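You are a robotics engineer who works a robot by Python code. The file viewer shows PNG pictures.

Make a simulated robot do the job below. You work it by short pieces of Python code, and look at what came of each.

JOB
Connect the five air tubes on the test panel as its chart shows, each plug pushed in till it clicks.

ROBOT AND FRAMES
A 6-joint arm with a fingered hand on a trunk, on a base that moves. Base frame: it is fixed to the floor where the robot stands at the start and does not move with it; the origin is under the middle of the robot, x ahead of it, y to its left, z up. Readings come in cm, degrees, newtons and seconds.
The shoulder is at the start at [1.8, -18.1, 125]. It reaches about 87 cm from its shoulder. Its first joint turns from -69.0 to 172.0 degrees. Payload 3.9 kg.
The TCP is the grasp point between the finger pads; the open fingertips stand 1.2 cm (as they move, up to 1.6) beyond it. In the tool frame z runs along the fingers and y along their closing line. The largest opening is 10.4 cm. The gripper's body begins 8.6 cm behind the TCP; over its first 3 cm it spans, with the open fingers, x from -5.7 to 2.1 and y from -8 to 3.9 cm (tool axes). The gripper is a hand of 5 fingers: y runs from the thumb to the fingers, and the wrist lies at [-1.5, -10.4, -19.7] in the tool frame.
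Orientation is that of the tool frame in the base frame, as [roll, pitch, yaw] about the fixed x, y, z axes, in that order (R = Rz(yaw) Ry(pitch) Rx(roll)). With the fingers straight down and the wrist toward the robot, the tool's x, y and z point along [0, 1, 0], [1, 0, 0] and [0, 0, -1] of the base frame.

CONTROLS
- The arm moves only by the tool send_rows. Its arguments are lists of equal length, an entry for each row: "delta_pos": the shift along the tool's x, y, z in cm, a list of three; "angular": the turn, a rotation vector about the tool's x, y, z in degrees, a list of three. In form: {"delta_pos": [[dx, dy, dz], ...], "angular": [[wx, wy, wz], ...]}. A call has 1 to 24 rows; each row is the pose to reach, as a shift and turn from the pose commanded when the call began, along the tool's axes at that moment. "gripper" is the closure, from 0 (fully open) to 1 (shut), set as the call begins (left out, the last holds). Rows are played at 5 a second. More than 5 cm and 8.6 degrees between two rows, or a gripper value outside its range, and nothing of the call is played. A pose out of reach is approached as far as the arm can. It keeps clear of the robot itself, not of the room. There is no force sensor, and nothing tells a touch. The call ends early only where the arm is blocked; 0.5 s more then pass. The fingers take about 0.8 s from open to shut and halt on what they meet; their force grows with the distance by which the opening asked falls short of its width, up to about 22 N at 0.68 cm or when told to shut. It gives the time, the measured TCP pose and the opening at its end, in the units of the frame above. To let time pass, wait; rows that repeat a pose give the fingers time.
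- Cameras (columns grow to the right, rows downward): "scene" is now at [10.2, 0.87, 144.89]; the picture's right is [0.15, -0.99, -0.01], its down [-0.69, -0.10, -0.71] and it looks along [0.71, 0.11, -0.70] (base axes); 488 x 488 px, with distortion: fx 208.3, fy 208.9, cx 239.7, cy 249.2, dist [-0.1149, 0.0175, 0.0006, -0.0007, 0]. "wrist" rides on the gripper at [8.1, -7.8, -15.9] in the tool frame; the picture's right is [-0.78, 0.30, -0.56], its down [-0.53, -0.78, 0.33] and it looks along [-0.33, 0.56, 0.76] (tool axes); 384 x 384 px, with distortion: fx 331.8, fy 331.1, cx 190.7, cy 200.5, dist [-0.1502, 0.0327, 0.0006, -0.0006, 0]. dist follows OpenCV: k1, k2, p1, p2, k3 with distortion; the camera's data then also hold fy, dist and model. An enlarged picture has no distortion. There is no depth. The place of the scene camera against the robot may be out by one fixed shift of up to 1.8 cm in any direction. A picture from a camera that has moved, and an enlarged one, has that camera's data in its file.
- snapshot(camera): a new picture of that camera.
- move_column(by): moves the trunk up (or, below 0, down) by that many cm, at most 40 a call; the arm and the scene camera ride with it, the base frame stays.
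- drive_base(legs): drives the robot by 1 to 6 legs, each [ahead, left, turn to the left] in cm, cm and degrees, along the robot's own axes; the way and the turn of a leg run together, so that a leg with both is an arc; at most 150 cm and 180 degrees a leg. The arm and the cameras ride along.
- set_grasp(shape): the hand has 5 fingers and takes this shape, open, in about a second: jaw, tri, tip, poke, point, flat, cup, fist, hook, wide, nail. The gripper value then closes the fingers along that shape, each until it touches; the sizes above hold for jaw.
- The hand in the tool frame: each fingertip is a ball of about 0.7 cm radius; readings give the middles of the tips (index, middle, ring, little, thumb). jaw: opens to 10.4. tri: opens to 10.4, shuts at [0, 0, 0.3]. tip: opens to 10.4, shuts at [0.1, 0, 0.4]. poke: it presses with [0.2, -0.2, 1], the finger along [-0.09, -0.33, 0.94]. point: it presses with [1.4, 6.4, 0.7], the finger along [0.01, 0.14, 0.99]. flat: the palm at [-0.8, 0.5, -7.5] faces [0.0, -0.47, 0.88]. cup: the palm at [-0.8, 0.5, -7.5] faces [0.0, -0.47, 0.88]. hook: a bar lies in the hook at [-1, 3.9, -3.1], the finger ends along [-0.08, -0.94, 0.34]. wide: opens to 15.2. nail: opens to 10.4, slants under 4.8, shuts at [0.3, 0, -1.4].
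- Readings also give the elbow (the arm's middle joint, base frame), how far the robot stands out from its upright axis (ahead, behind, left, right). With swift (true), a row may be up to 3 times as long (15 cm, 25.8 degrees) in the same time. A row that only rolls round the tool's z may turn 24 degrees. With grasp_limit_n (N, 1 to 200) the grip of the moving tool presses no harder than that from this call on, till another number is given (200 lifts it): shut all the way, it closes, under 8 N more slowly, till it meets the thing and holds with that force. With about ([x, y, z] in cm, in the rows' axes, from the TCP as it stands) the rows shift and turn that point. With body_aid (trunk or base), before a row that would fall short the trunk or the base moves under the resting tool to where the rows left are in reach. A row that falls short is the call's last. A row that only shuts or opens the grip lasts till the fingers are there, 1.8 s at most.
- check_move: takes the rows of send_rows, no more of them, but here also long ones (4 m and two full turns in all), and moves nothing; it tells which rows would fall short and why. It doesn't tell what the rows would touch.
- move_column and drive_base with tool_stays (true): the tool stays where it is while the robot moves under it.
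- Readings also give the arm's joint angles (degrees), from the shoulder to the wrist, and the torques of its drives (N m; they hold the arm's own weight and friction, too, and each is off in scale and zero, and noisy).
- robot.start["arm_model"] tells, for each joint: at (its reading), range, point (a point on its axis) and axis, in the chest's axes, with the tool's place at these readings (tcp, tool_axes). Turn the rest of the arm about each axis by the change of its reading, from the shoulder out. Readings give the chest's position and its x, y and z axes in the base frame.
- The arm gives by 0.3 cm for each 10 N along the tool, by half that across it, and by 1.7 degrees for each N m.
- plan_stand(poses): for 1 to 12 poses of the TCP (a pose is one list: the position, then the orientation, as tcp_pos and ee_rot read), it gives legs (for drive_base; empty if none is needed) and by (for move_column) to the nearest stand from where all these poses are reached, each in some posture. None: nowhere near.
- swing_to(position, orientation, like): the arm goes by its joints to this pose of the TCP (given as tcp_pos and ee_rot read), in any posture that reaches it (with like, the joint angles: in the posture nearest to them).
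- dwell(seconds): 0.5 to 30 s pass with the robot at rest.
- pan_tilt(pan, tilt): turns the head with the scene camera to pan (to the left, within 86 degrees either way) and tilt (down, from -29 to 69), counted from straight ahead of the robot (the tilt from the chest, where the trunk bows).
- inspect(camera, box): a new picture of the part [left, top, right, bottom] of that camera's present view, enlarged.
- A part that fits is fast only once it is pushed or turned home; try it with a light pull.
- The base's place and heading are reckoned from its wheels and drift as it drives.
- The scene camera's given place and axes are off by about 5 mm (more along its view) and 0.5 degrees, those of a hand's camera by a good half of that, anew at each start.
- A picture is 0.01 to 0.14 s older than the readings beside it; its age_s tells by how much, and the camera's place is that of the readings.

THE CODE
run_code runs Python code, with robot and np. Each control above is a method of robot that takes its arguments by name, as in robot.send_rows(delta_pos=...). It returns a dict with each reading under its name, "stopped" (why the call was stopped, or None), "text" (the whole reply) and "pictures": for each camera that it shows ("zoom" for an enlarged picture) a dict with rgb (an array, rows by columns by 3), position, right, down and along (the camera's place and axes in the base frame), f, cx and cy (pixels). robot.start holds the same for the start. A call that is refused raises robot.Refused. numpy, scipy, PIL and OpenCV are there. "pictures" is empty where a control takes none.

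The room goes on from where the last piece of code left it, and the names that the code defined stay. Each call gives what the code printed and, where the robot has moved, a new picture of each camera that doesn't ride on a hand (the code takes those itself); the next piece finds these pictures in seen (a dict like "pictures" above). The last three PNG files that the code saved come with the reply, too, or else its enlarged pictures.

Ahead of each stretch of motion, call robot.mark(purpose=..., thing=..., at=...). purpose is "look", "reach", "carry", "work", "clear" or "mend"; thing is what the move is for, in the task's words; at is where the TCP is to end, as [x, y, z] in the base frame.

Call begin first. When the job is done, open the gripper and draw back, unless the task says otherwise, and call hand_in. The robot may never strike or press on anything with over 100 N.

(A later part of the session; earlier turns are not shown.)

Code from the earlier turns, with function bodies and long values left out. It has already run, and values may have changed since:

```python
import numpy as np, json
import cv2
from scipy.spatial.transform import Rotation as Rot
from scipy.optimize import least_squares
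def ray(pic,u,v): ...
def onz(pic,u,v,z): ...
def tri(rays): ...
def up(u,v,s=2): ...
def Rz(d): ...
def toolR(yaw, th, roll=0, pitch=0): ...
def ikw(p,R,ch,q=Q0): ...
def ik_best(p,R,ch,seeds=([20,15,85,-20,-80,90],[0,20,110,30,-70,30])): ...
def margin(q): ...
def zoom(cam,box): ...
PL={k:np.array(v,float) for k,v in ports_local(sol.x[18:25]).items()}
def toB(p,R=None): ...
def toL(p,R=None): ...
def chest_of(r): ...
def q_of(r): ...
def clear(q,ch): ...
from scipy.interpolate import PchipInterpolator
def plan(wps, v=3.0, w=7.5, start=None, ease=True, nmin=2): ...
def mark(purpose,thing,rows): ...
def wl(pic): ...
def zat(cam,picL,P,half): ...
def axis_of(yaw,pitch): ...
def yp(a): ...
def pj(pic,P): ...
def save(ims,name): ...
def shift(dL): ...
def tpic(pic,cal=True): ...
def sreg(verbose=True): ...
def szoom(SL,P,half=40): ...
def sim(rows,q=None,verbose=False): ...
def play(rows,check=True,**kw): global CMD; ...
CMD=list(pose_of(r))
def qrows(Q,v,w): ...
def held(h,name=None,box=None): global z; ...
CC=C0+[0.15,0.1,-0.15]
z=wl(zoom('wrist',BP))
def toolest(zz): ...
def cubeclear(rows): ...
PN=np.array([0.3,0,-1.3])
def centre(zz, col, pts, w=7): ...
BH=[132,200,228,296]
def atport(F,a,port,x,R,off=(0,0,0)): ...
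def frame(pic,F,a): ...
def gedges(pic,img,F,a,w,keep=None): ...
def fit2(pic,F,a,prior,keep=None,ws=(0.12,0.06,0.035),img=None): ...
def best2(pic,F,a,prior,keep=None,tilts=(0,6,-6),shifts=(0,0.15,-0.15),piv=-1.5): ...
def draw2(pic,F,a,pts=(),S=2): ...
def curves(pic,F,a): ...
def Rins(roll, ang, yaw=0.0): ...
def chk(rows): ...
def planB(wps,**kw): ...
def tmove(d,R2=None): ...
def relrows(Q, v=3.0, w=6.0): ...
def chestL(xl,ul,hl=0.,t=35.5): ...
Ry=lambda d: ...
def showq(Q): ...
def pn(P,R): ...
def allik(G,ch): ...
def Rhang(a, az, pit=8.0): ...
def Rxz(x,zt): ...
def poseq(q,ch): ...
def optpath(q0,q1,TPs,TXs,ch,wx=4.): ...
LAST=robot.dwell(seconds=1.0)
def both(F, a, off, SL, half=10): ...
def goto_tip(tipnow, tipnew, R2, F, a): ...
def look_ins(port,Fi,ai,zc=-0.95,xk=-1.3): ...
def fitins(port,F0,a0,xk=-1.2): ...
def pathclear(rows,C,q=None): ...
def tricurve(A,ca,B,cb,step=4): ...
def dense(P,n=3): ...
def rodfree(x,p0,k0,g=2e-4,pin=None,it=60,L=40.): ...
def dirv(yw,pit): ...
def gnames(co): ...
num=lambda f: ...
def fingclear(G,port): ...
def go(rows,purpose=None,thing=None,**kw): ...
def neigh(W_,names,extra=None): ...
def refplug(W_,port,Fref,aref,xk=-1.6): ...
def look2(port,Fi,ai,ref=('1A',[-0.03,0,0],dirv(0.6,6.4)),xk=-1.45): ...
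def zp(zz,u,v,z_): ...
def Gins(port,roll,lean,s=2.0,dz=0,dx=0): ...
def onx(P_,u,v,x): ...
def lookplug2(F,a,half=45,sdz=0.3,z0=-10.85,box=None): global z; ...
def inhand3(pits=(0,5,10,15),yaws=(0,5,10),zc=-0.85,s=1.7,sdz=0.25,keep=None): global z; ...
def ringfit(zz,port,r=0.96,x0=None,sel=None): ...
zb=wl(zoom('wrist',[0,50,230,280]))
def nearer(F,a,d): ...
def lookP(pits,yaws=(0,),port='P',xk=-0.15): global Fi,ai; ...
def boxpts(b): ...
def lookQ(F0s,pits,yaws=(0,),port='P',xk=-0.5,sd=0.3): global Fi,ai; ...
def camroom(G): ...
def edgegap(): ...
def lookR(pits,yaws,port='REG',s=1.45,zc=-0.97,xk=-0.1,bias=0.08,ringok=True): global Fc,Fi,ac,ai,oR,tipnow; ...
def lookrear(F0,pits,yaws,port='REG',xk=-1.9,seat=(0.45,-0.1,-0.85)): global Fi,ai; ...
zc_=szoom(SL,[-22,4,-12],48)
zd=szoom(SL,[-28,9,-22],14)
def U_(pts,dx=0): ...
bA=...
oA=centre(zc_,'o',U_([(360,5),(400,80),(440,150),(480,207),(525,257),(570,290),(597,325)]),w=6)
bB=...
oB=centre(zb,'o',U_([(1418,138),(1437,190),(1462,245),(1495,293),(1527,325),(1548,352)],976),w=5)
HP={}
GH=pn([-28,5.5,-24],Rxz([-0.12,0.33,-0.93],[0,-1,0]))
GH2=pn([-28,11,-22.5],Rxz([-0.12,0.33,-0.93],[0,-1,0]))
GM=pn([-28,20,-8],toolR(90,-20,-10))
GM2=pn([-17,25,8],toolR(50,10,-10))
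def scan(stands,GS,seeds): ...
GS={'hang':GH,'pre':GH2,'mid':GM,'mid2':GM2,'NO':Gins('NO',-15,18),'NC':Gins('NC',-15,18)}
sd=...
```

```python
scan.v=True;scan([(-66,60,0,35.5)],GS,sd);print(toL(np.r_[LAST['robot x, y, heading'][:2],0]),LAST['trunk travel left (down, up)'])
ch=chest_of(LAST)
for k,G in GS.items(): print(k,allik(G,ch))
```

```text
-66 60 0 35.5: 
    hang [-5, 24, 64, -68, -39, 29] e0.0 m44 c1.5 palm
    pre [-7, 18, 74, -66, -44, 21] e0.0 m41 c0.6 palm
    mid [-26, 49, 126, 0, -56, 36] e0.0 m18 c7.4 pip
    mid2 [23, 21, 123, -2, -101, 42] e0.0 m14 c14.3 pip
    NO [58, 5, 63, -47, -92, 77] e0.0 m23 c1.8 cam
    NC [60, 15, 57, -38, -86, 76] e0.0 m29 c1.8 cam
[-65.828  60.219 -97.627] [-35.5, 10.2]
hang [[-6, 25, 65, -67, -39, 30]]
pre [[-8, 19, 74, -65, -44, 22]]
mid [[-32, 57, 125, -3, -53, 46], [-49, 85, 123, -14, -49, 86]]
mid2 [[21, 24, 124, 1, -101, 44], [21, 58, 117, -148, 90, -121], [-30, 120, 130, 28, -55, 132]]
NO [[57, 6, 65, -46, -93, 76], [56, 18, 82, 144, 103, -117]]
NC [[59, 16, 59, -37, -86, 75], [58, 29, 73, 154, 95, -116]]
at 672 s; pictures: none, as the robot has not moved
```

```python
p,R=toL(*CMD);P0=p+R@PN
Gr=pn(P0+[-3.5,0.8,2.2],Rz(3)@Rins(-10,17));qr,_=ikw(*toB(*Gr),ch,q_of(LAST))
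RH=Rxz([-0.13,0.33,-0.93],[0.17,-1,0]);Gv=pn([-30,14,-22],RH);qv,er=ik_best(*toB(*Gv),ch,seeds=([-7,18,74,-66,-44,21],));print(qr.round(0),qv.round(0),er)
TP=np.array([poseq(qr,ch)[0],[-12,28,3],[-19,26,2.5],[-26,23,-1],[-31,20,-7],[-32,17.5,-13],[-31.5,15.5,-18],poseq(qv,ch)[0]])
TX=np.array([Gr[1][:,0]]+[dirv(y,p_) for y,p_ in ((15,12),(30,2),(50,-12),(70,-30),(90,-48),(105,-60))]+[RH[:,0]])
Qo=optpath(qr,qv,TP,TX,ch,wx=1.0);showq(Qo)
```

```text
[ 40.  -5.  77. -50. -93.  81.] [-18.  21.  82. -71. -37.  28.] 0.014883304871369508
   [-6. 29.  2.] cam [-3. 41. 18.] wrist [-14.  42.  17.] [ 40.  -5.  77. -50. -93.  81.] (np.float64(4.8), 'pip', 'plugREG')
   [-12.  28.   3.] cam [-9. 42. 16.] wrist [-20.  43.  16.] [ 29.  -6.  91. -59. -89.  71.] (np.float64(9.8), 'pip', 'plugREG')
   [-19.  26.   2.] cam [-16.  42.  12.] wrist [-26.  43.  13.] [ 17.  -5. 103. -67. -86.  60.] (np.float64(15.6), 'pip', 'plugREG')
   [-26.  23.  -1.] cam [-22.  41.   4.] wrist [-32.  41.   7.] [  4.  -1. 108. -72. -82.  51.] (np.float64(11.3), 'thumb', 'table')
   [-31.  20.  -7.] cam [-28.  39.  -7.] wrist [-37.  39.  -0.] [ -9.   5. 105. -74. -75.  43.] (np.float64(4.4), 'cam', 'table')
   [-32.  18. -13.] cam [-34.  37. -16.] wrist [-40.  36.  -6.] [-15.  11.  98. -73. -64.  37.] (np.float64(1.9), 'knuckle', 'table')
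   [-31.  16. -18.] cam [-39.  34. -21.] wrist [-42.  33. -11.] [-18.  16.  90. -72. -51.  32.] (np.float64(1.6), 'knuckle', 'table')
   [-30.  14. -22.] cam [-41.  30. -24.] wrist [-42.  29. -13.] [-18.  21.  82. -71. -37.  28.] (np.float64(3.9), 'little', 'table')
at 672 s; pictures: none, as the robot has not moved
```

```python
TP=np.array([poseq(qr,ch)[0],[-12,27.5,3.2],[-19.5,25,3],[-27,22,-0.5],[-32.5,19.5,-6.5],[-34,17.5,-13],[-33,15.5,-18],poseq(qv,ch)[0]])
Qo=optpath(qr,qv,TP,TX,ch,wx=1.0)
mark('clear','black air tube plug in REGULATOR OUT',[shift([0.45,0,0])]);play([shift([0.45,0,0])]*3,check=False,gripper=0.78)
q0=ikw(*CMD,ch,q_of(LAST))[0];p,R=toL(*CMD);q1=ikw(*toB(*pn(p+R@PN+[-0.8,0.25,1.0],R)),ch,q0)[0]
Qk=np.r_[[q0],[q1],Qo];t=np.r_[0,np.cumsum(np.abs(np.diff(Qk,axis=0)).max(1)+2)];Q=PchipInterpolator(t,Qk)(np.linspace(0,t[-1],400))
rows,Qs=qrows(Q,3.8,7.8);rows[-1]=toB(*Gv);print(len(rows));sim(rows);print(chk(rows[:24]))
go(rows,'reach','second plug of the orange air tube from 1B')
pic=robot.snapshot(camera='wrist')['pictures']['wrist'];W=wl(pic)
save([cv2.resize(pic['rgb'],None,fx=2,fy=2,interpolation=cv2.INTER_CUBIC)],'a.png')
```

```text
t 672.6 pinch [-2.22 28.41 -0.1 ] err [-0.06 -0.28 -0.19] [-0.1  0.2  0. ] gap 2.44 q [ 46.  -4.  60. -50. -87.  92.] stopped None
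21
rows 21 clear (2.7, 'pip', 'reg') margin 18 err 0.00 maxdq 11 q2max 21 q [-17.  21.  82. -71. -37.  28.] OK
every row is in reach
rows 21 clear (2.7, 'pip', 'reg') margin 18 err 0.00 maxdq 11 q2max 21 q [-17.  21.  82. -71. -37.  28.] OK
t 678.0 pinch [-30.12  13.84 -21.88] err [-0.12 -0.16  0.12] [-0.2  0.1 -0. ] gap 2.44 q [-17.  20.  83. -71. -38.  27.] stopped None
at 678 s; pictures: scene, a.png
```

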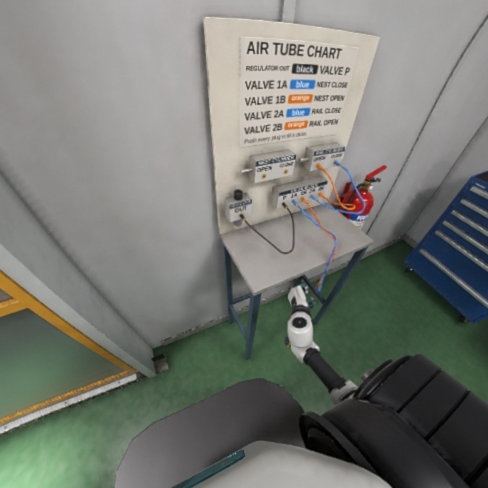

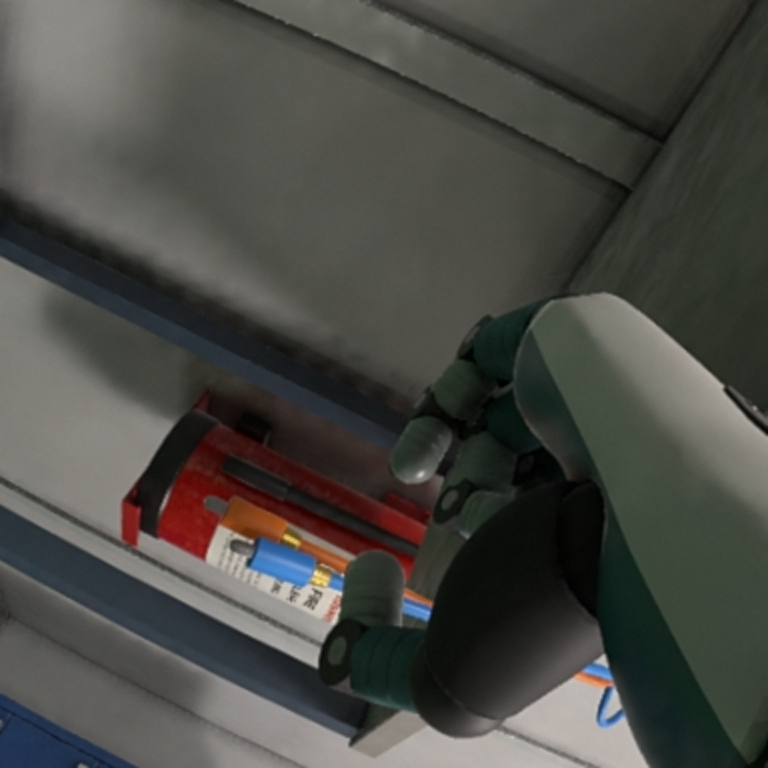

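```python
SL=sreg();zw=wl(zoom('wrist',[85,225,185,325]))
def hang2(zw,zs,pw,ps,col):
    # pw, ps: (tip, ferrule) pixels in the wrist view W and the scene zoom
    t_,e1=tri([ray(W,*up(*pw[0])),ray(zs,*up(*ps[0]))]);f_,e2=tri([ray(W,*up(*pw[1])),ray(zs,*up(*ps[1]))]);a_=(t_-f_)/np.linalg.norm(t_-f_);print(col,'tip',t_.round(2),'fer',f_.round(2),np.round(e1,2),np.round(e2,2),'len %.2f'%np.linalg.norm(t_-f_));return f_+2.8*a_,a_
Fo,ao=hang2(zw,zd,((207,502),(292,540)),((1516-976,572),(1575-976,447)),'o')
Fb,ab=hang2(zw,zd,((232,546),(322,576)),((1590-976,582),(1650-976,430)),'b')
out=[]
for F_,a_ in ((Fo,ao),(Fb,ab)):
    b=best2(zw,F_,a_,lambda F,a:np.r_[(F-F_)/0.5]);print(b[0].round(2),b[1].round(3),round(b[2]));out.append(draw2(zw,b[0],b[1]))
save(out,'a.png')
zs=szoom(SL,[-1,18,0],45);save([cv2.resize(zs['rgb'],None,fx=2,fy=2,interpolation=cv2.INTER_CUBIC),cv2.resize(szoom(SL,PL['REG']+[-1,0,0],10)['rgb'],None,fx=1.5,fy=1.5,interpolation=cv2.INTER_CUBIC)],'b.png')
```

```text
scene reg ['NC', 'NO'] [0.01 0.01 0.11] [0.2  0.03 0.19] rms 0.69
o tip [-27.51   5.37 -28.11] fer [-27.4    5.46 -24.4 ] [0.16 0.16] [0.12 0.12] len 3.72
b tip [-28.83   5.58 -26.33] fer [-28.26   5.37 -22.71] [0.16 0.16] [0.06 0.06] len 3.68
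[-27.44   5.38 -27.29] [-0.114  0.154 -0.981] 43
[-29.01   5.91 -25.5 ] [-0.245  0.245 -0.938] 109
at 678 s; pictures: a.png, b.png
```

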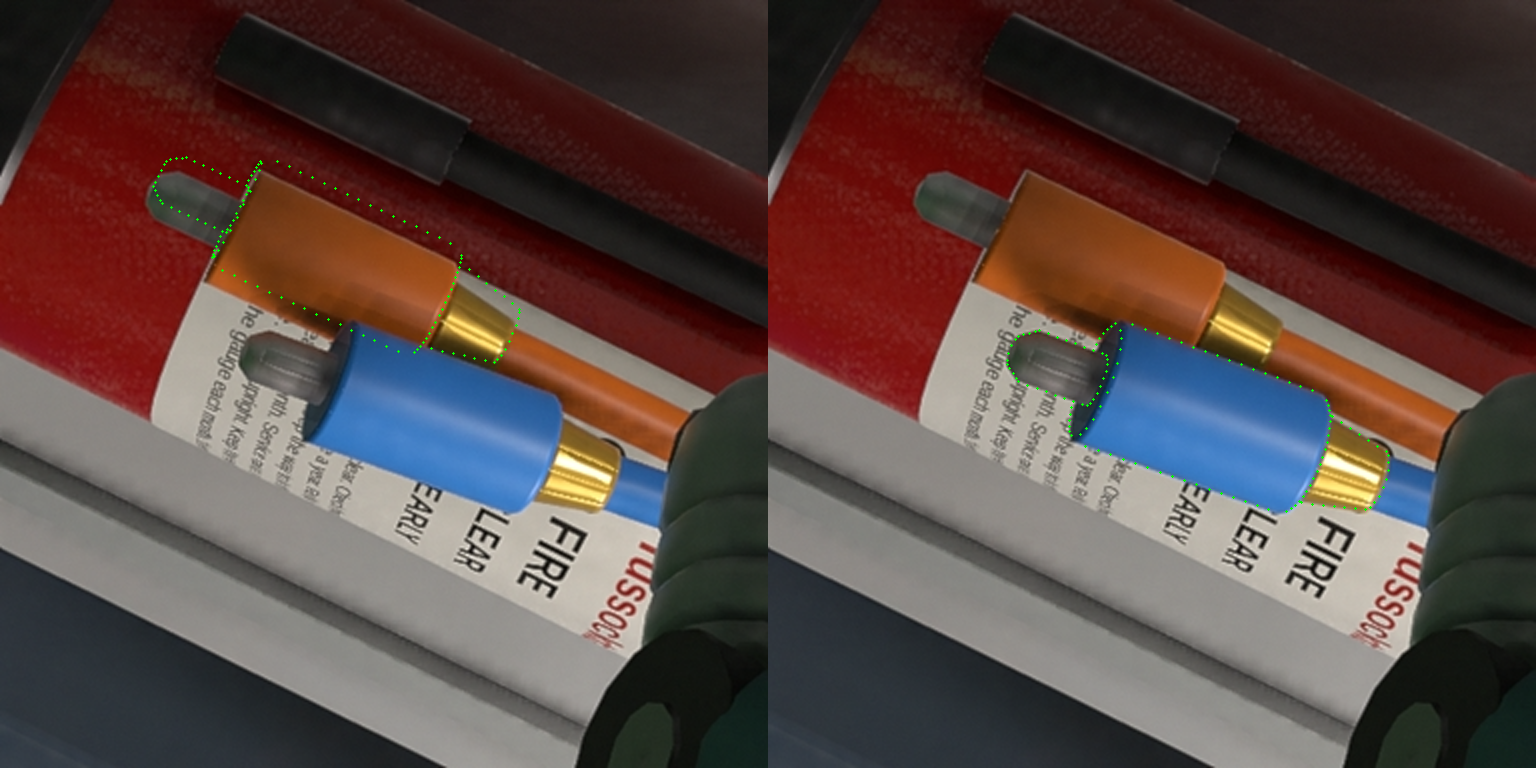

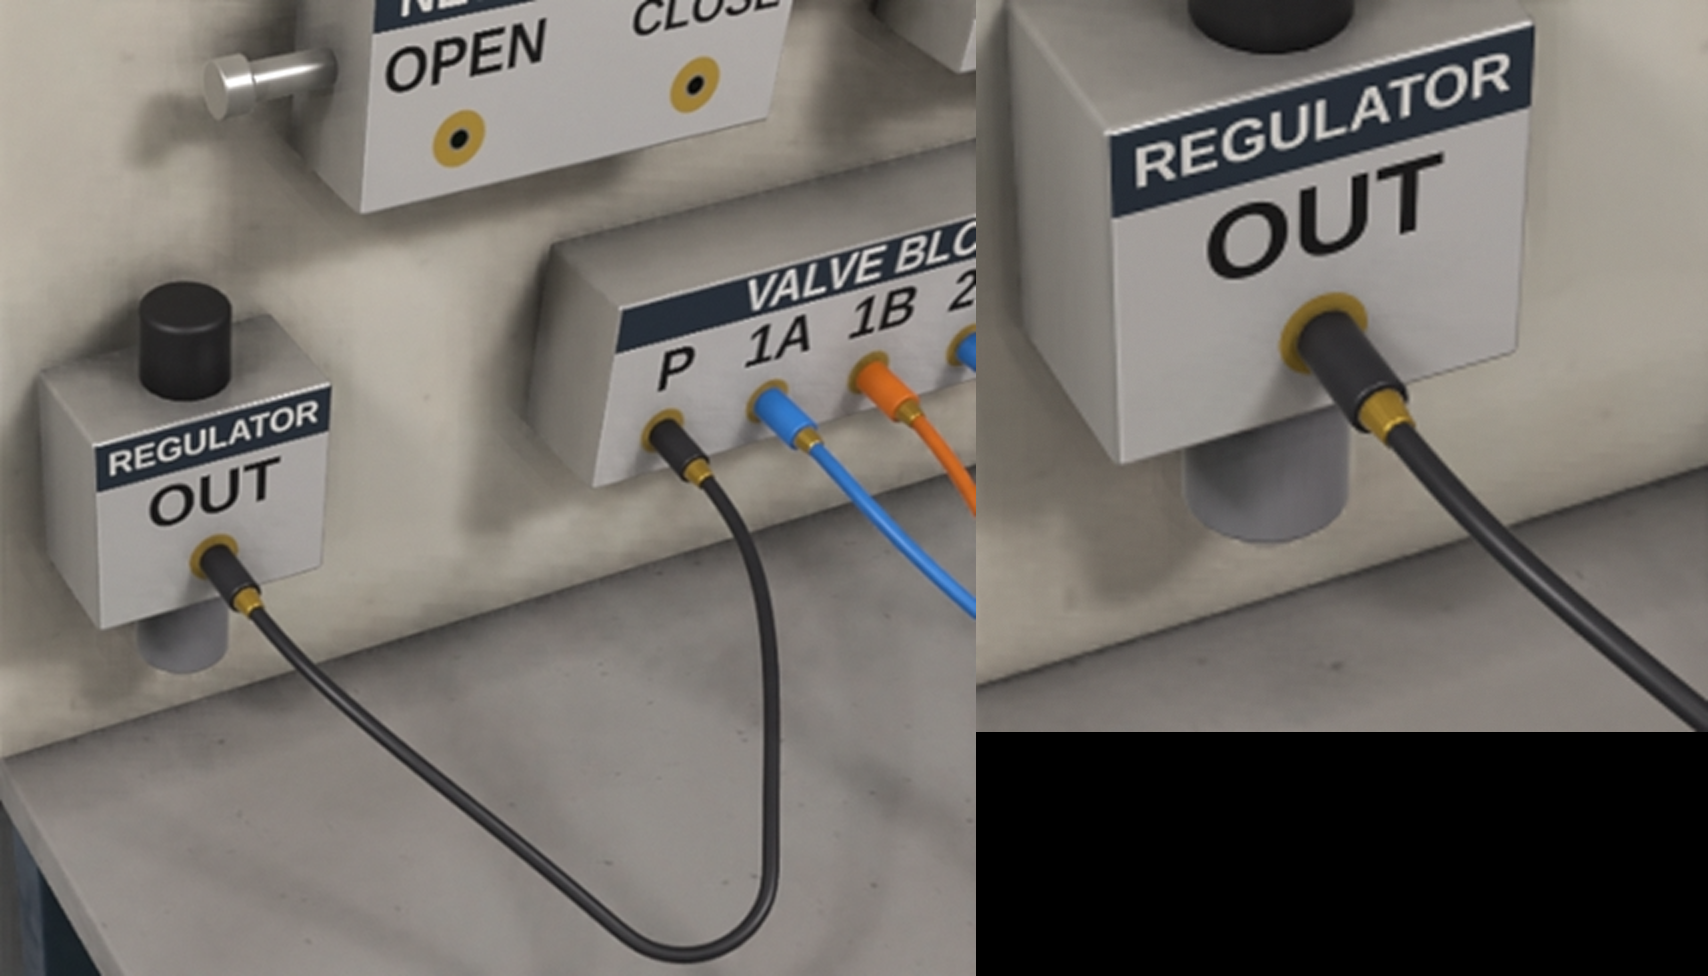

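```python
def fit2v(views,F,a,keep=None):
    # one plug from two calibrated views
    x=np.r_[F,yp(np.array(a,float)@Ry90)];ims=[cv2.GaussianBlur(v['rgb'].astype(np.float32),(0,0),0.8) for v in views];ax=lambda x:Ry90@axis_of(*x[3:5])
    for wc in (0.2,0.1,0.05):
        Gs=[]
        for v,im in zip(views,ims):
            ppc=v['f']/((x[:3]-v['position'])@v['along']);E=gedges(v,im,x[:3],ax(x),max(2,wc*ppc),keep);ks=sorted(set(e[0] for e in E));Gs.append({k:[np.array([e[i] for e in E if e[0]==k]) for i in (1,2,3)] for k in ks})
        def f(x):
            r=[]
            for j,(v,G) in enumerate(zip(views,Gs)):
                C=curves(v,x[:3]+(x[5:8] if j else 0),ax(x));r+=[((pj(v,C[k][g[0]])-g[1])*g[2]).sum(1) if k in C else np.full(len(g[0]),3.) for k,g in G.items()]
            r=np.concatenate(r)/0.7;return np.r_[np.sign(r)*np.sqrt(np.log1p(r**2)),x[5:8]/0.04]
        x=least_squares(f,np.r_[x,0,0,0][:8],x_scale=[.1,.1,.1,2,2,.1,.1,.1],max_nfev=20).x
    print('F',x[:3].round(2),'a',ax(x).round(3),'shift of 2nd view',x[5:8].round(2));return x[:3],ax(x),x[5:8]
Ry90=Rot.from_euler('y',90,degrees=True).as_matrix()
Fb,ab,sb=fit2v([zw,zd],np.array([-28.85,5.7,-25.5]),np.array([-0.22,0.2,-0.955]))
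Fo,ao,so=fit2v([zw,zd],np.array([-27.6,5.4,-27.3]),np.array([-0.1,0.1,-0.99]))
save([draw2(zw,Fb,ab),draw2(zw,Fo,ao)],'a.png')
for az in (-80,-70,-60,-50,-40,-30,-20):
    R=Rhang(ab,az,10);G=(Fb-1.55*ab-R@np.array([0.45,-0.1,-1.15]),R);q,er=ik_best(*toB(*G),ch,seeds=(q_of(LAST),[-18,40,82,-120,-40,80]))
    ot=Fo-3.4*ao;print(az,q.round(0),round(er,2),clear(q,ch),'orange in tool',(R.T@(ot-G[0])).round(1),(R.T@(Fo-2.4*ao-G[0])).round(1))
```

```text
F [-29.     5.89 -25.5 ] a [-0.245  0.243 -0.939] shift of 2nd view [ 0.   -0.02  0.02]
F [-27.72   5.52 -27.25] a [-0.121  0.161 -0.979] shift of 2nd view [ 0.01 -0.01  0.01]
-80 [-11.  29.  73. -48. -31.  14.] 0.0 (np.float64(1.8), 'palm', 'table') orange in tool [-0.2  1.1 -0.6] [ 0.7  1.2 -0.4]
-70 [-16.  35.  72. -58. -19.  29.] 0.01 (np.float64(3.2), 'palm', 'table') orange in tool [-0.3  0.9 -0.4] [ 0.7  1.  -0.2]
-60 [ -19.   46.   68. -111.   -9.   92.] 0.0 (np.float64(4.5), 'little', 'table') orange in tool [-0.3  0.8 -0.3] [0.7 0.8 0. ]
-50 [ -20.   54.   71. -164.  -10.  150.] 0.01 (np.float64(4.6), 'little', 'table') orange in tool [-0.3  0.6 -0.1] [0.6 0.6 0.2]
-40 [ -19.   55.   67. -164.  -23.  171.] 8.16 (np.float64(1.8), 'little', 'table') orange in tool [-0.3  0.3 -0. ] [0.6 0.4 0.3]
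-30 [ -13.   54.   54. -164.  -42.  172.] 12.73 (np.float64(1.3), 'pip', 'table') orange in tool [-0.3  0.1  0. ] [0.6 0.1 0.3]
-20 [  -1.   52.   31. -164.  -69.  172.] 20.68 (np.float64(3.6), 'pip', 'table') orange in tool [-0.3 -0.1  0. ] [ 0.6 -0.2  0.4]
at 678 s; pictures: a.png
```

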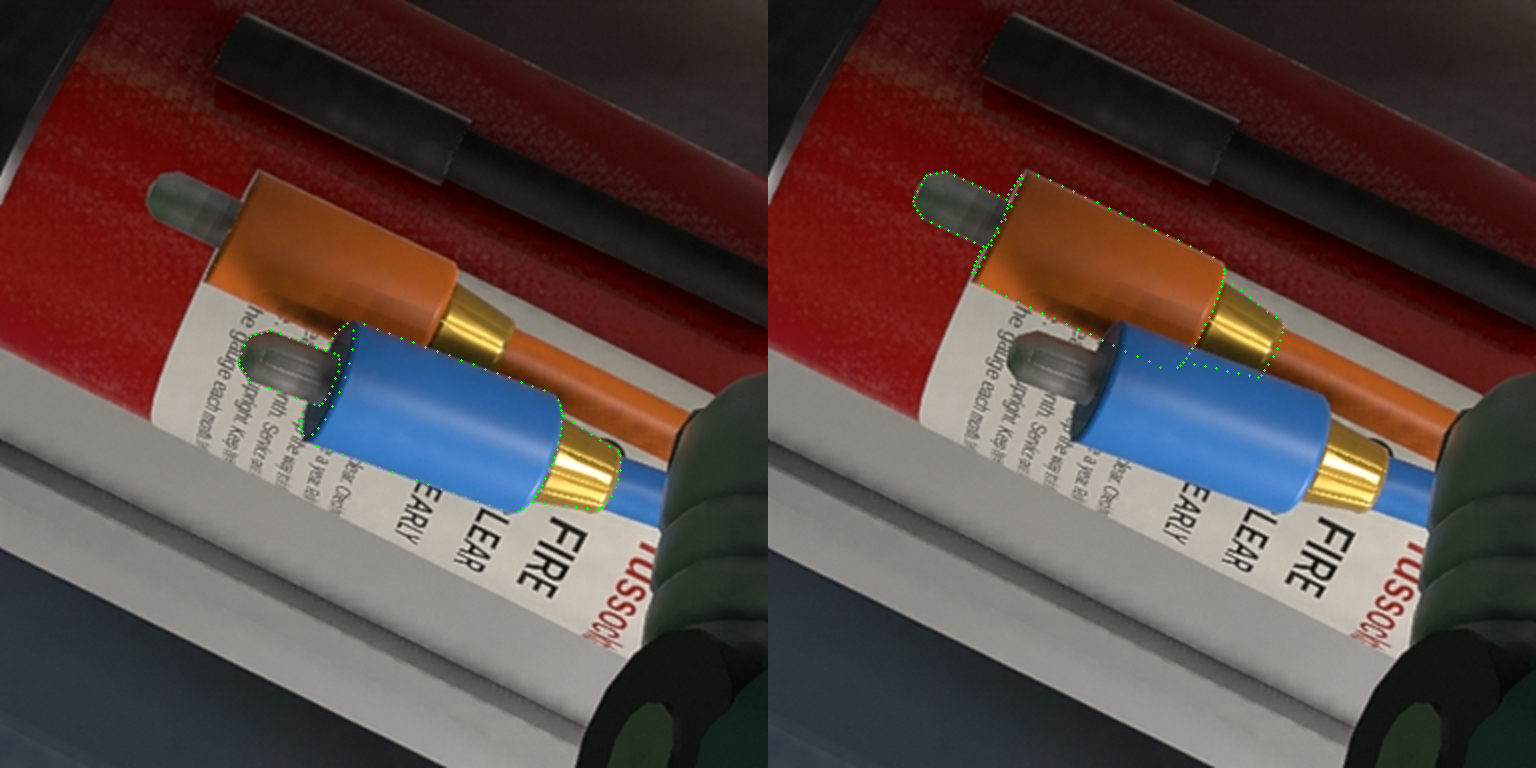

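```python
def Ghang(F,a,az,pit,s,seat=(0.45,-0.12,-1.17),back=0.):
    R=Rhang(a,az,pit);return F-s*a-R@(np.array(seat)+[0,0,back]),R
def bias_now():
    pt,Rt=toolest(wl(robot.snapshot(camera='wrist')['pictures']['wrist']));pc,Rc=toL(*CMD);return (pt+Rt@PN)-(pc+Rc@PN)
bs=bias_now();print(bs.round(2));G=Ghang(Fb,ab,-72,14,1.65,back=2.5);G=(G[0]-bs,G[1])
rows=plan([G],v=2.2,w=4);go(rows,'reach','second plug of the blue air tube from 1A')
def lookhang(F,a,half=45,box=None,sd=0.5):
    global z
    pic=robot.snapshot(camera='wrist')['pictures']['wrist'];z=wl(zoom('wrist',box) if box else zat('wrist',wl(pic),F-a,half));best=None;va,d,e1,e2=frame(z,F,a)
    for d_ in (0,0.2,-0.2):
        b=best2(z,F+d_*e2,a,lambda F_,a_:np.r_[(F_-F)/sd,(a_-a)/0.06],tilts=(0,),shifts=(0,0.15,-0.15))
        if best is None or b[2]>best[2]: best=b
    F_,a_=best[:2];pt,Rt=toolest(z);Ft_,at_=Rt.T@(F_-pt),Rt.T@a_;x=Ft_+at_*(0.45-Ft_[0])/at_[0]
    print('plug',F_.round(2),a_.round(3),'score %.0f'%best[2],'| tool F',Ft_.round(2),np.round(yp(at_),1),'at pinch',x.round(2));z['im']=draw2(z,F_,a_);lookhang.t=(Ft_,at_);lookhang.x=x;return F_,a_
Fb,ab=lookhang(Fb,ab);save([z['im']],'a.png')
```

```text
[-0.09 -0.12  0.13]
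rows 5 clear (2.7, 'palm', 'table') margin 45 err 0.00 maxdq 10 q2max 32 q [-16.  32.  82. -36. -27.   7.] OK
t 679.5 pinch [-29.08   7.59 -22.55] err [-0.26 -0.18  0.06] [-0.1 -0.1  0.1] gap 2.44 q [-17.  32.  83. -36. -28.   7.] stopped None
plug [-28.92   5.8  -25.46] [-0.21   0.178 -0.961] score 90 | tool F [ 2.05 -0.09  1.72] [ 0.7 18.1] at pinch [ 0.45 -0.11  1.2 ]
at 679 s; pictures: scene, a.png
```

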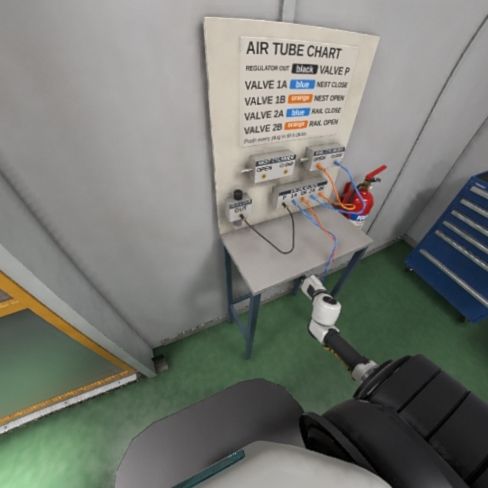

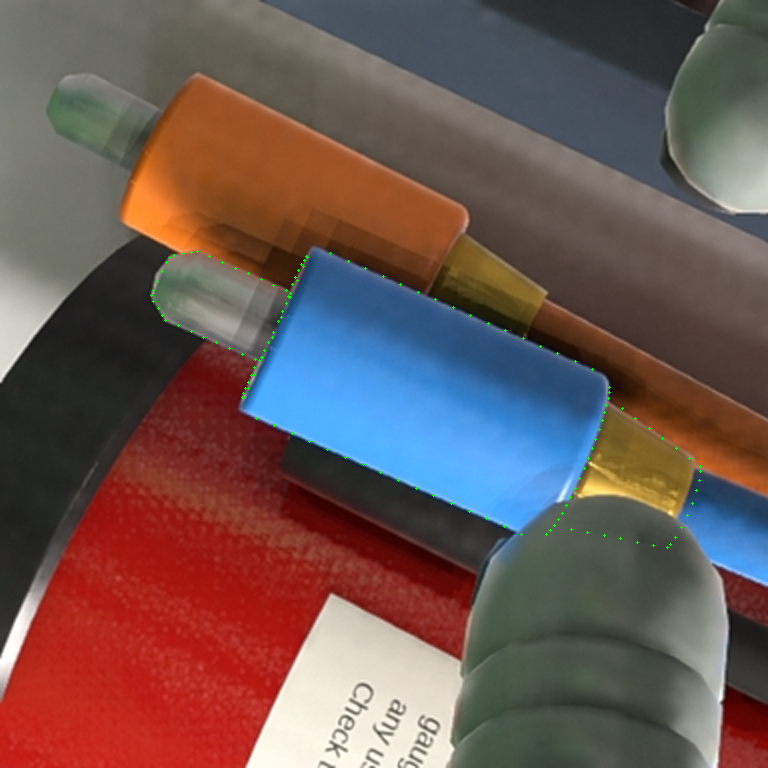

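```python
R2=CMD[1]@Rot.from_euler('y',-2,degrees=True).as_matrix();G=tmove([0,0,2.33],R2)
rows=planB([G],v=1.0);go(rows,'reach','second plug of the blue air tube from 1A')
Fb,ab=lookhang(Fb,ab,box=BH);print(LAST['fingertips']);save([z['im']],'a.png')
```

```text
rows 4 clear (2.6, 'palm', 'table') margin 50 err 0.01 maxdq 4 q2max 32 q [-14.  32.  74. -46. -22.  16.] OK
t 680.7 pinch [-28.47   5.59 -23.76] err [-0.07 -0.23  0.05] [ 0.2  0.2 -0.2] gap 2.44 q [-14.  32.  75. -44. -23.  14.] stopped None
plug [-28.85   5.65 -25.6 ] [-0.167  0.132 -0.977] score 84 | tool F [ 1.99 -0.07 -0.46] [ 2.8 19.7] at pinch [ 0.45 -0.14 -1.02]
[[0.16, 1.88, -1.3], [-0.89, -0.4, -4.72], [-2.46, -0.65, -5.6], [-3.63, -0.74, -6.21], [0.32, -1.99, -1.46]]
at 681 s; pictures: scene, a.png
```

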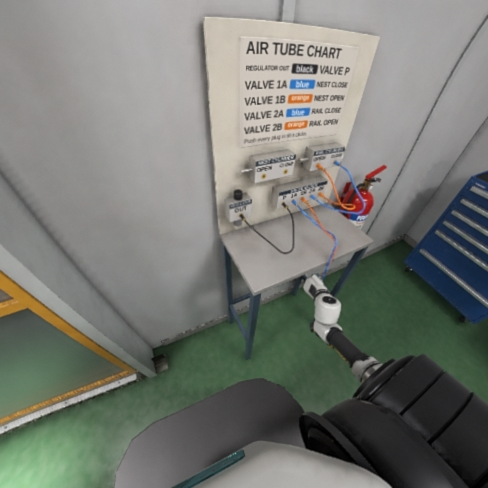

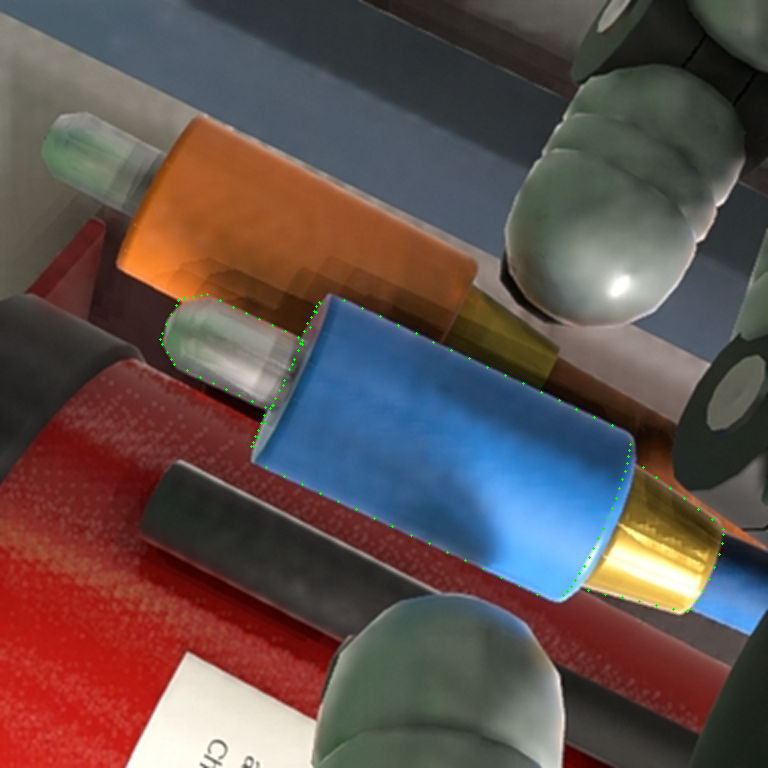

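```python
T_=tpic(zoom('wrist',BH));img=cv2.GaussianBlur(T_['rgb'].astype(np.float32),(0,0),0.8);res=[]
for pi_ in (8,11,14,17):
    for ya in (-2,1):
        for zc in (-1.0,-1.2):
            a_=dirv(ya,pi_);res.append(fit2(T_,np.array([0.45,-0.15,zc])+1.65*a_,a_,lambda F,a:np.zeros(1),img=img))
res.sort(key=lambda r:-r[2])
for r_ in res[:5]: print(r_[0].round(2),np.round(yp(r_[1]),1),round(r_[2]),(r_[0]+r_[1]*(0.45-r_[0][0])/r_[1][0]).round(2))
Fi,ai=res[0][:2];save([draw2(T_,Fi,ai)],'a.png')
```

```text
[ 2.04 -0.17 -0.67] [ 0.4 15.2] 104 [ 0.45 -0.18 -1.1 ]
[ 2.04 -0.17 -0.67] [ 0.4 15.2] 104 [ 0.45 -0.18 -1.1 ]
[ 2.04 -0.17 -0.67] [ 0.4 15.2] 104 [ 0.45 -0.18 -1.1 ]
[ 2.04 -0.17 -0.67] [ 0.4 15.2] 104 [ 0.45 -0.18 -1.1 ]
[ 2.04 -0.17 -0.67] [ 0.4 15.2] 104 [ 0.45 -0.18 -1.1 ]
at 681 s; pictures: a.png
```

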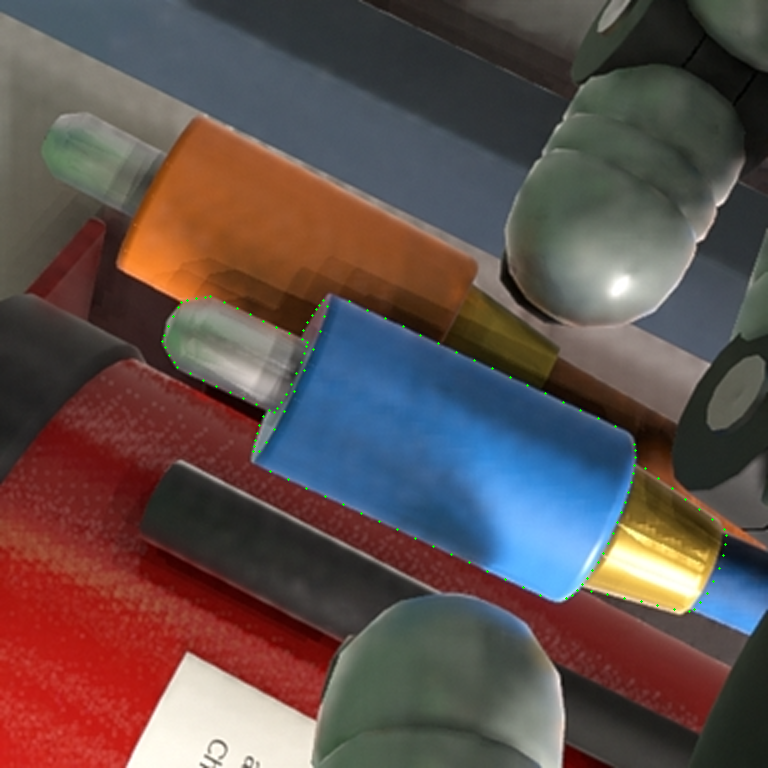

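```python
G=tmove([0.03,0,0.08]);play([G],check=False);r=play([G]*3,check=False,gripper=1.0,grasp_limit_n=8);print(r['fingertips'])
held.col='b';Fi,ai=inhand3(pits=(10,15),yaws=(0,),zc=-1.1,s=1.65);save([z['im']],'a.png')
```

```text
t 681.1 pinch [-28.42   5.56 -23.85] err [-0.03 -0.2   0.03] [ 0.3  0.2 -0.2] gap 2.44 q [-14.  33.  75. -45. -23.  14.] stopped None
t 683.1 pinch [-28.41   5.57 -23.84] err [-0.02 -0.2   0.04] [ 0.3  0.2 -0.2] gap 0.82 q [-14.  33.  75. -45. -23.  14.] stopped None
[[0.35, 0.93, -1.39], [-0.87, -0.32, -5.75], [-2.51, -0.57, -6.34], [-3.56, -0.66, -6.9], [0.38, -1.25, -1.63]]
hand F [ 2.04 -0.12 -0.87] [-1.1 13.8] score 87 at pinch [ 0.52 -0.09 -1.24] | tip by cam [-28.99   6.06 -26.22] by cmd [-29.16   6.3  -26.42] [140.5 -70.8]
at 683 s; pictures: scene, a.png
```

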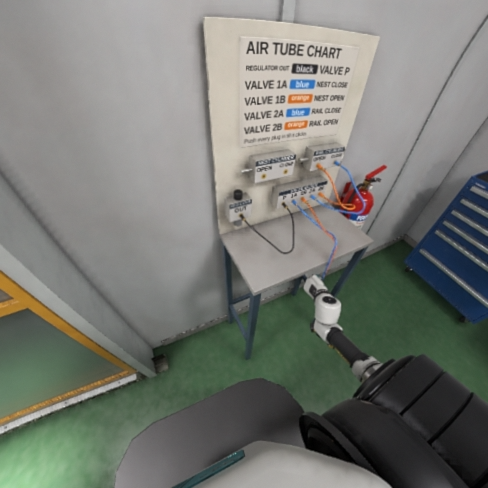

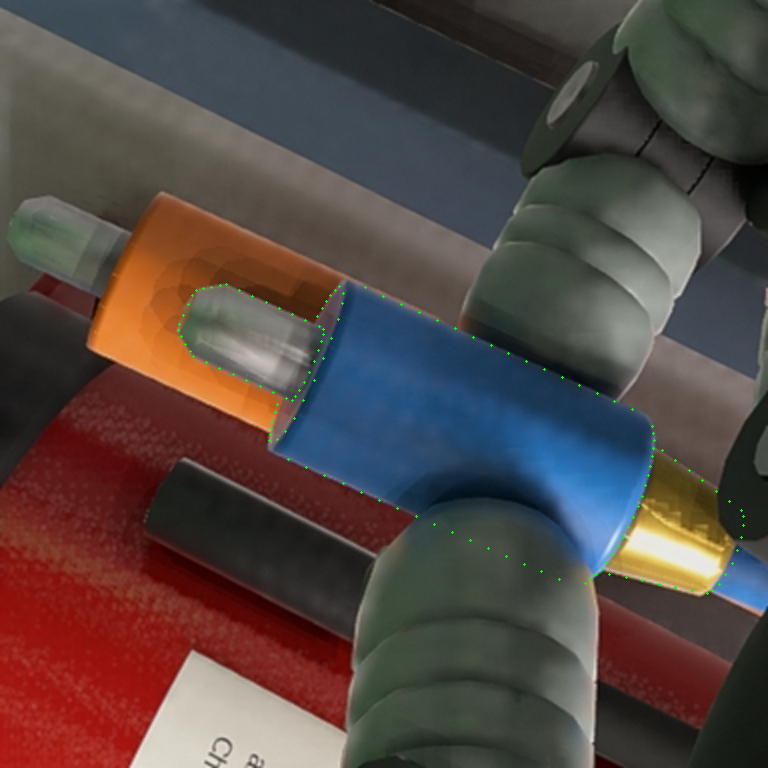

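```python
def optpath2(q0,q1,TPs,TAs,ain,wx=4.,wp=1.2):
    n=len(TPs);Qi=np.linspace(q0,q1,n)
    def f(x):
        Q=np.r_[[q0],x.reshape(-1,6),[q1]];r=[(np.diff(Q,axis=0)/25).ravel(),(np.diff(Q,2,axis=0)/12).ravel()]
        for q,P_,A_ in list(zip(Q,TPs,TAs))[1:-1]:
            p,R=poseq(q,ch);r+=[(p-P_)/wp,(R@ain-A_)*wx,[max(0,abs(q[4])-102)/2,max(0,q[2]-122)/2,max(0,q[1]-65)/5,max(0,-q[1]-3)/3,max(0,abs(q[3])-150)/2,max(0,22-abs(q[4]))/5,max(0,abs(q[5])-155)/2]]
        return np.concatenate(r)
    s=least_squares(f,Qi[1:-1].ravel(),x_scale=10,max_nfev=80);return np.r_[[q0],s.x.reshape(-1,6),[q1]]
def showp(Q,ain):
    for q in Q:
        P_,R_=poseq(q,ch);print('  ',P_.round(0),'dir',np.round(yp(R_@ain)),'toolz',R_[:,2].round(1),'cam',(P_+R_@(CC-PN)).round(0),q.round(0),clear(q,ch))
def Rplug(a,ain,roll):
    # hand whose held plug points along a, rolled about the port axis as in Rins
    R=Rins(roll,np.degrees(np.arcsin(ain[2])));v=np.cross(R@ain,a);return Rot.from_rotvec(v/np.linalg.norm(v)*np.arcsin(np.linalg.norm(v))).as_matrix()@R if np.linalg.norm(v)>1e-6 else R
q0=ikw(*CMD,ch,q_of(LAST))[0];RE=Rplug(dirv(12,20),ai,-10);GE=atport(Fi,ai,'NC',-2.0,RE,off=(0,0.3,0));qe,er=ik_best(*toB(*GE),ch,seeds=([50,10,70,-40,-80,70],));print(qe.round(0),er,clear(qe,ch))
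TP=np.array([poseq(q0,ch)[0],[-30,10,-22],[-31,15.5,-17.5],[-30,20.5,-11],[-26,24,-3.5],[-20,24.5,3.5],[-14,21.5,9],[-8.5,16,12.5],poseq(qe,ch)[0]])
AP=np.array([[-22,0,-3],[-22,0.5,-3],[-22.5,1,-3],[-22.5,2,-3],[-22.5,3,-2],[-22,4,-1],[-22,5,1],[-22,5.5,3],[-22,6,4]]);TA=(TP-AP)/np.linalg.norm(TP-AP,axis=1)[:,None];print(np.linalg.norm(TP-AP,axis=1).round(1),[np.round(yp(a_)) for a_ in TA])
Qo=optpath2(q0,qe,TP,TA,ai,wx=5);showp(Qo,ai)
```

```text
[ 42.  25.  84. -16. -81.  79.] 0.0005866905813564574 (np.float64(4.5), 'pip', 'nest')
[22.6 22.7 22.2 21.5 21.3 21.1 20.  19.6 20.3] [array([138., -68.]), array([130., -57.]), array([120., -41.]), array([112., -22.]), array([99., -4.]), array([84., 12.]), array([64., 24.]), array([38., 29.]), array([15., 27.])]
   [-28.   6. -24.] dir [141. -71.] toolz [ 0.2 -0.9 -0.5] cam [-42.  20. -22.] [-15.  33.  74. -47. -22.  18.] (np.float64(2.6), 'palm', 'table')
   [-31.  10. -22.] dir [112. -62.] toolz [ 0.3 -0.7 -0.7] cam [-44.  23. -17.] [-27.  39.  88. -38. -20.  29.] (np.float64(3.4), 'knuckle', 'table')
   [-31.  15. -17.] dir [104. -49.] toolz [ 0.3 -0.5 -0.8] cam [-46.  27. -11.] [-38.  50. 103. -30. -21.  43.] (np.float64(4.0), 'knuckle', 'table')
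   [-29.  21. -12.] dir [ 96. -35.] toolz [ 0.3 -0.3 -0.9] cam [-44.  31.  -3.] [-41.  59. 115. -25. -27.  59.] (np.float64(4.4), 'pip', 'table')
   [-25.  25.  -5.] dir [ 83. -19.] toolz [ 0.4 -0.1 -0.9] cam [-39.  35.   5.] [-35.  60. 122. -21. -32.  74.] (np.float64(9.8), 'thumb', 'table')
   [-19.  25.   3.] dir [70.  2.] toolz [ 0.6  0.1 -0.8] cam [-33.  34.  12.] [-21.  53. 123. -18. -37.  85.] (np.float64(15.6), 'thumb', 'table')
   [-14.  22.   9.] dir [56. 19.] toolz [ 0.8  0.1 -0.6] cam [-27.  32.  19.] [ -3.  41. 119. -15. -46.  88.] (np.float64(13.3), 'pip', 'nest')
   [-8. 16. 12.] dir [36. 28.] toolz [ 0.8 -0.  -0.6] cam [-18.  28.  24.] [ 18.  31. 106. -15. -62.  85.] (np.float64(8.4), 'pip', 'nest')
   [-4. 11. 13.] dir [12. 20.] toolz [ 0.6 -0.1 -0.8] cam [-8. 22. 29.] [ 42.  25.  84. -16. -81.  79.] (np.float64(4.5), 'pip', 'nest')
at 683 s; pictures: none, as the robot has not moved
```

```python
def densify(Qk,n=400):
    t=np.r_[0,np.cumsum(np.abs(np.diff(Qk,axis=0)).max(1)+2)];return PchipInterpolator(t,Qk)(np.linspace(0,t[-1],n)),t/t[-1]
Qd,tk=densify(Qo);k=int(tk[5]*399)
rows,Qs=relrows(Qd[:k+1],v=2.4,w=5.5);print(len(rows));go(rows,'carry','second plug of the blue air tube from 1A',grasp_limit_n=11)
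pic=robot.snapshot(camera='wrist')['pictures']['wrist'];print(LAST['fingertips'])
Fi,ai=inhand3(pits=(6,13),yaws=(-4,2),zc=-1.1,s=1.65);i1=z['im'];SL=sreg();za=szoom(SL,[-20,10,-6],60)
save([i1,cv2.resize(za['rgb'],None,fx=2,fy=2,interpolation=cv2.INTER_CUBIC)],'a.png')
```

```text
19
rows 19 clear (3.1, 'palm', 'table') margin 21 err 0.02 maxdq 6 q2max 58 q [-20.  52. 122. -16. -37.  82.] OK
t 687.5 pinch [-19.47  24.61   3.32] err [-0.2  -0.11  0.09] [-0.2  0.   0.2] gap 0.61 q [-20.  52. 123. -16. -37.  82.] stopped None
[[0.54, 0.9, -1.37], [-0.74, -0.2, -5.77], [-2.5, -0.56, -6.56], [-3.71, -0.49, -7.0], [0.41, -1.26, -1.5]]
hand F [ 2.15 -0.25 -1.21] [-3.  -1.8] score 91 at pinch [ 0.64 -0.17 -1.16] | tip by cam [-19.12  27.19   3.61] by cmd [-18.9   27.43   3.64] [81.6 12.6]
scene reg ['NC', 'NO'] [0.01 0.01 0.11] [0.2  0.03 0.2 ] rms 0.71
at 688 s; pictures: scene, a.png
```

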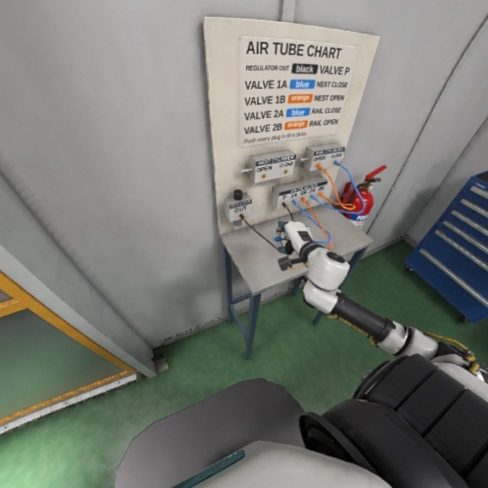

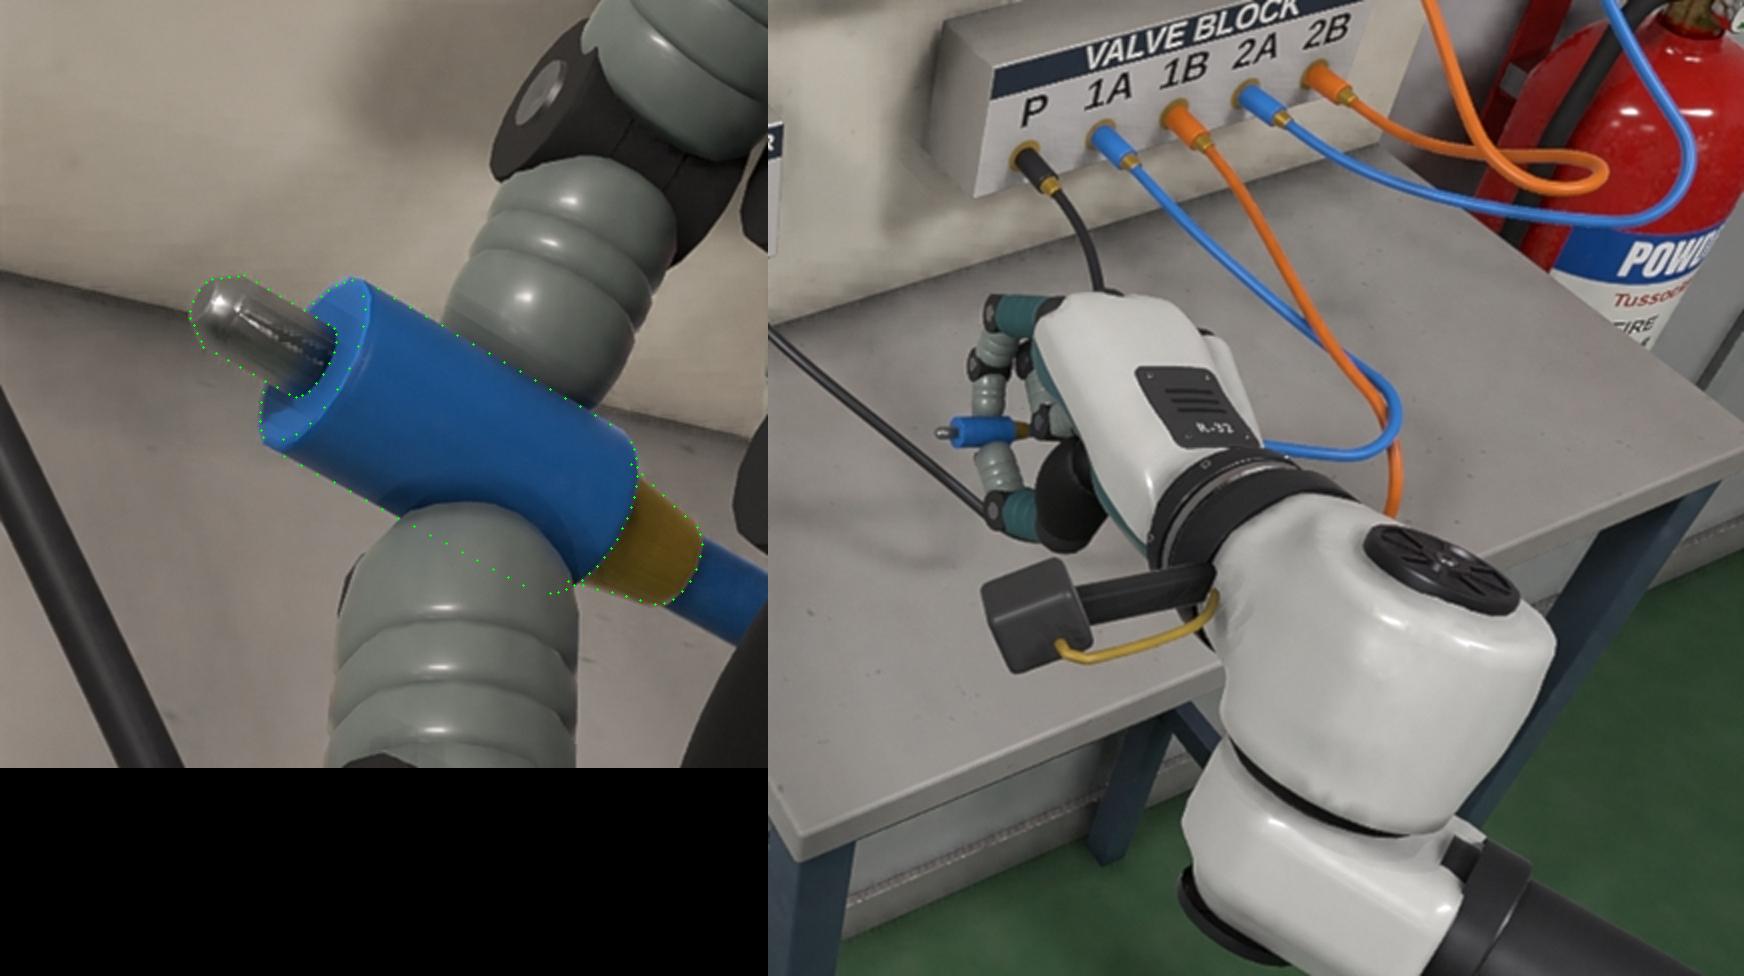

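```python
q0=ikw(*CMD,ch,q_of(LAST))[0];RE=Rplug(dirv(12,27),ai,-10);GE=atport(Fi,ai,'NC',-2.0,RE,off=(0,0.3,0));qe,er=ik_best(*toB(*GE),ch,seeds=([42,25,84,-16,-81,79],));print(qe.round(0),er,clear(qe,ch))
TP=np.array([poseq(q0,ch)[0],[-16.5,23,6.5],[-13,20.5,9.3],[-8.5,16,12],poseq(qe,ch)[0]]);TA=np.array([dirv(81,12),dirv(72,26),dirv(58,34),dirv(36,36),dirv(12,27)])
Qo=optpath2(q0,qe,TP,TA,ai,wx=7);showp(Qo,ai);Qd,tk=densify(Qo);rows,Qs=relrows(Qd,v=2.4,w=5.5);print(len(rows),cubeclear(rows));sim(rows);print(chk(rows))
```

```text
[ 49.  22.  76. -22. -88.  76.] 0.007025824022761496 (np.float64(4.3), 'pip', 'nest')
   [-19.  25.   3.] dir [82. 13.] toolz [ 0.6  0.1 -0.8] cam [-34.  34.  12.] [-23.  56. 123. -20. -36.  90.] (np.float64(15.8), 'thumb', 'table')
   [-17.  23.   7.] dir [70. 25.] toolz [ 0.7  0.  -0.7] cam [-30.  34.  16.] [-10.  41. 122. -19. -46.  86.] (np.float64(15.8), 'pip', 'nest')
   [-13.  20.   9.] dir [56. 34.] toolz [ 0.8 -0.  -0.7] cam [-24.  33.  20.] [  6.  30. 117. -19. -59.  83.] (np.float64(12.6), 'pip', 'nest')
   [-8. 16. 12.] dir [36. 36.] toolz [ 0.7 -0.1 -0.7] cam [-15.  29.  25.] [ 26.  24. 103. -21. -73.  79.] (np.float64(8.1), 'pip', 'nest')
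   [-4. 11. 13.] dir [12. 27.] toolz [ 0.5 -0.1 -0.9] cam [-5. 22. 29.] [ 49.  22.  76. -22. -88.  76.] (np.float64(4.3), 'pip', 'nest')
15 (8.398366944176221, 'panel')
rows 15 clear (4.6, 'pip', 'nest') margin 22 err 0.00 maxdq 6 q2max 50 q [ 49.  22.  75. -22. -87.  76.] OK
every row is in reach
at 688 s; pictures: scene
```

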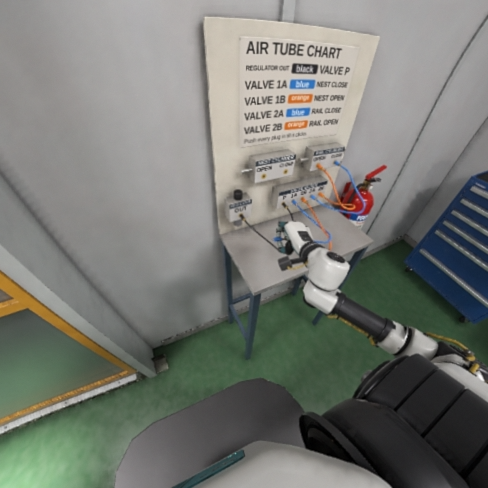

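```python
go(rows,'carry','second blue plug to NEST CLOSE');T0q=LAST['joint torques'];oR=np.zeros(3)
lookR((-14,-8,-2),(-6,0),port='NC',s=1.55,zc=-1.1,bias=0.0)
```

```text
rows 15 clear (4.6, 'pip', 'nest') margin 22 err 0.00 maxdq 6 q2max 50 q [ 49.  22.  75. -22. -87.  76.] OK
t 691.9 pinch [-4.76  9.97 12.85] err [-0.02 -0.35  0.08] [-0.3  0.   0.2] gap 0.6 q [ 49.  22.  77. -22. -87.  76.] stopped None
hand F [ 2.17 -0.15 -1.23] [-0.4 -3.1] score 100 at pinch [ 0.66 -0.14 -1.14] | tip by cam [-2.42 10.52 13.79] by cmd [-2.27 10.83 13.93] [ 9.6 28.9]
NC ring offset [ 0.047 -0.077 -0.369] along view 0.35 blur 0.03 n 72 rms 0.15 sd [0.02 0.04 0.06 0.27]
tip rel [-2.47 -0.4   0.17] force [0. 0. 0.] [0.54, 0.9, -1.37] [0.46, -1.35, -1.49]
at 692 s; pictures: scene, a.png
```

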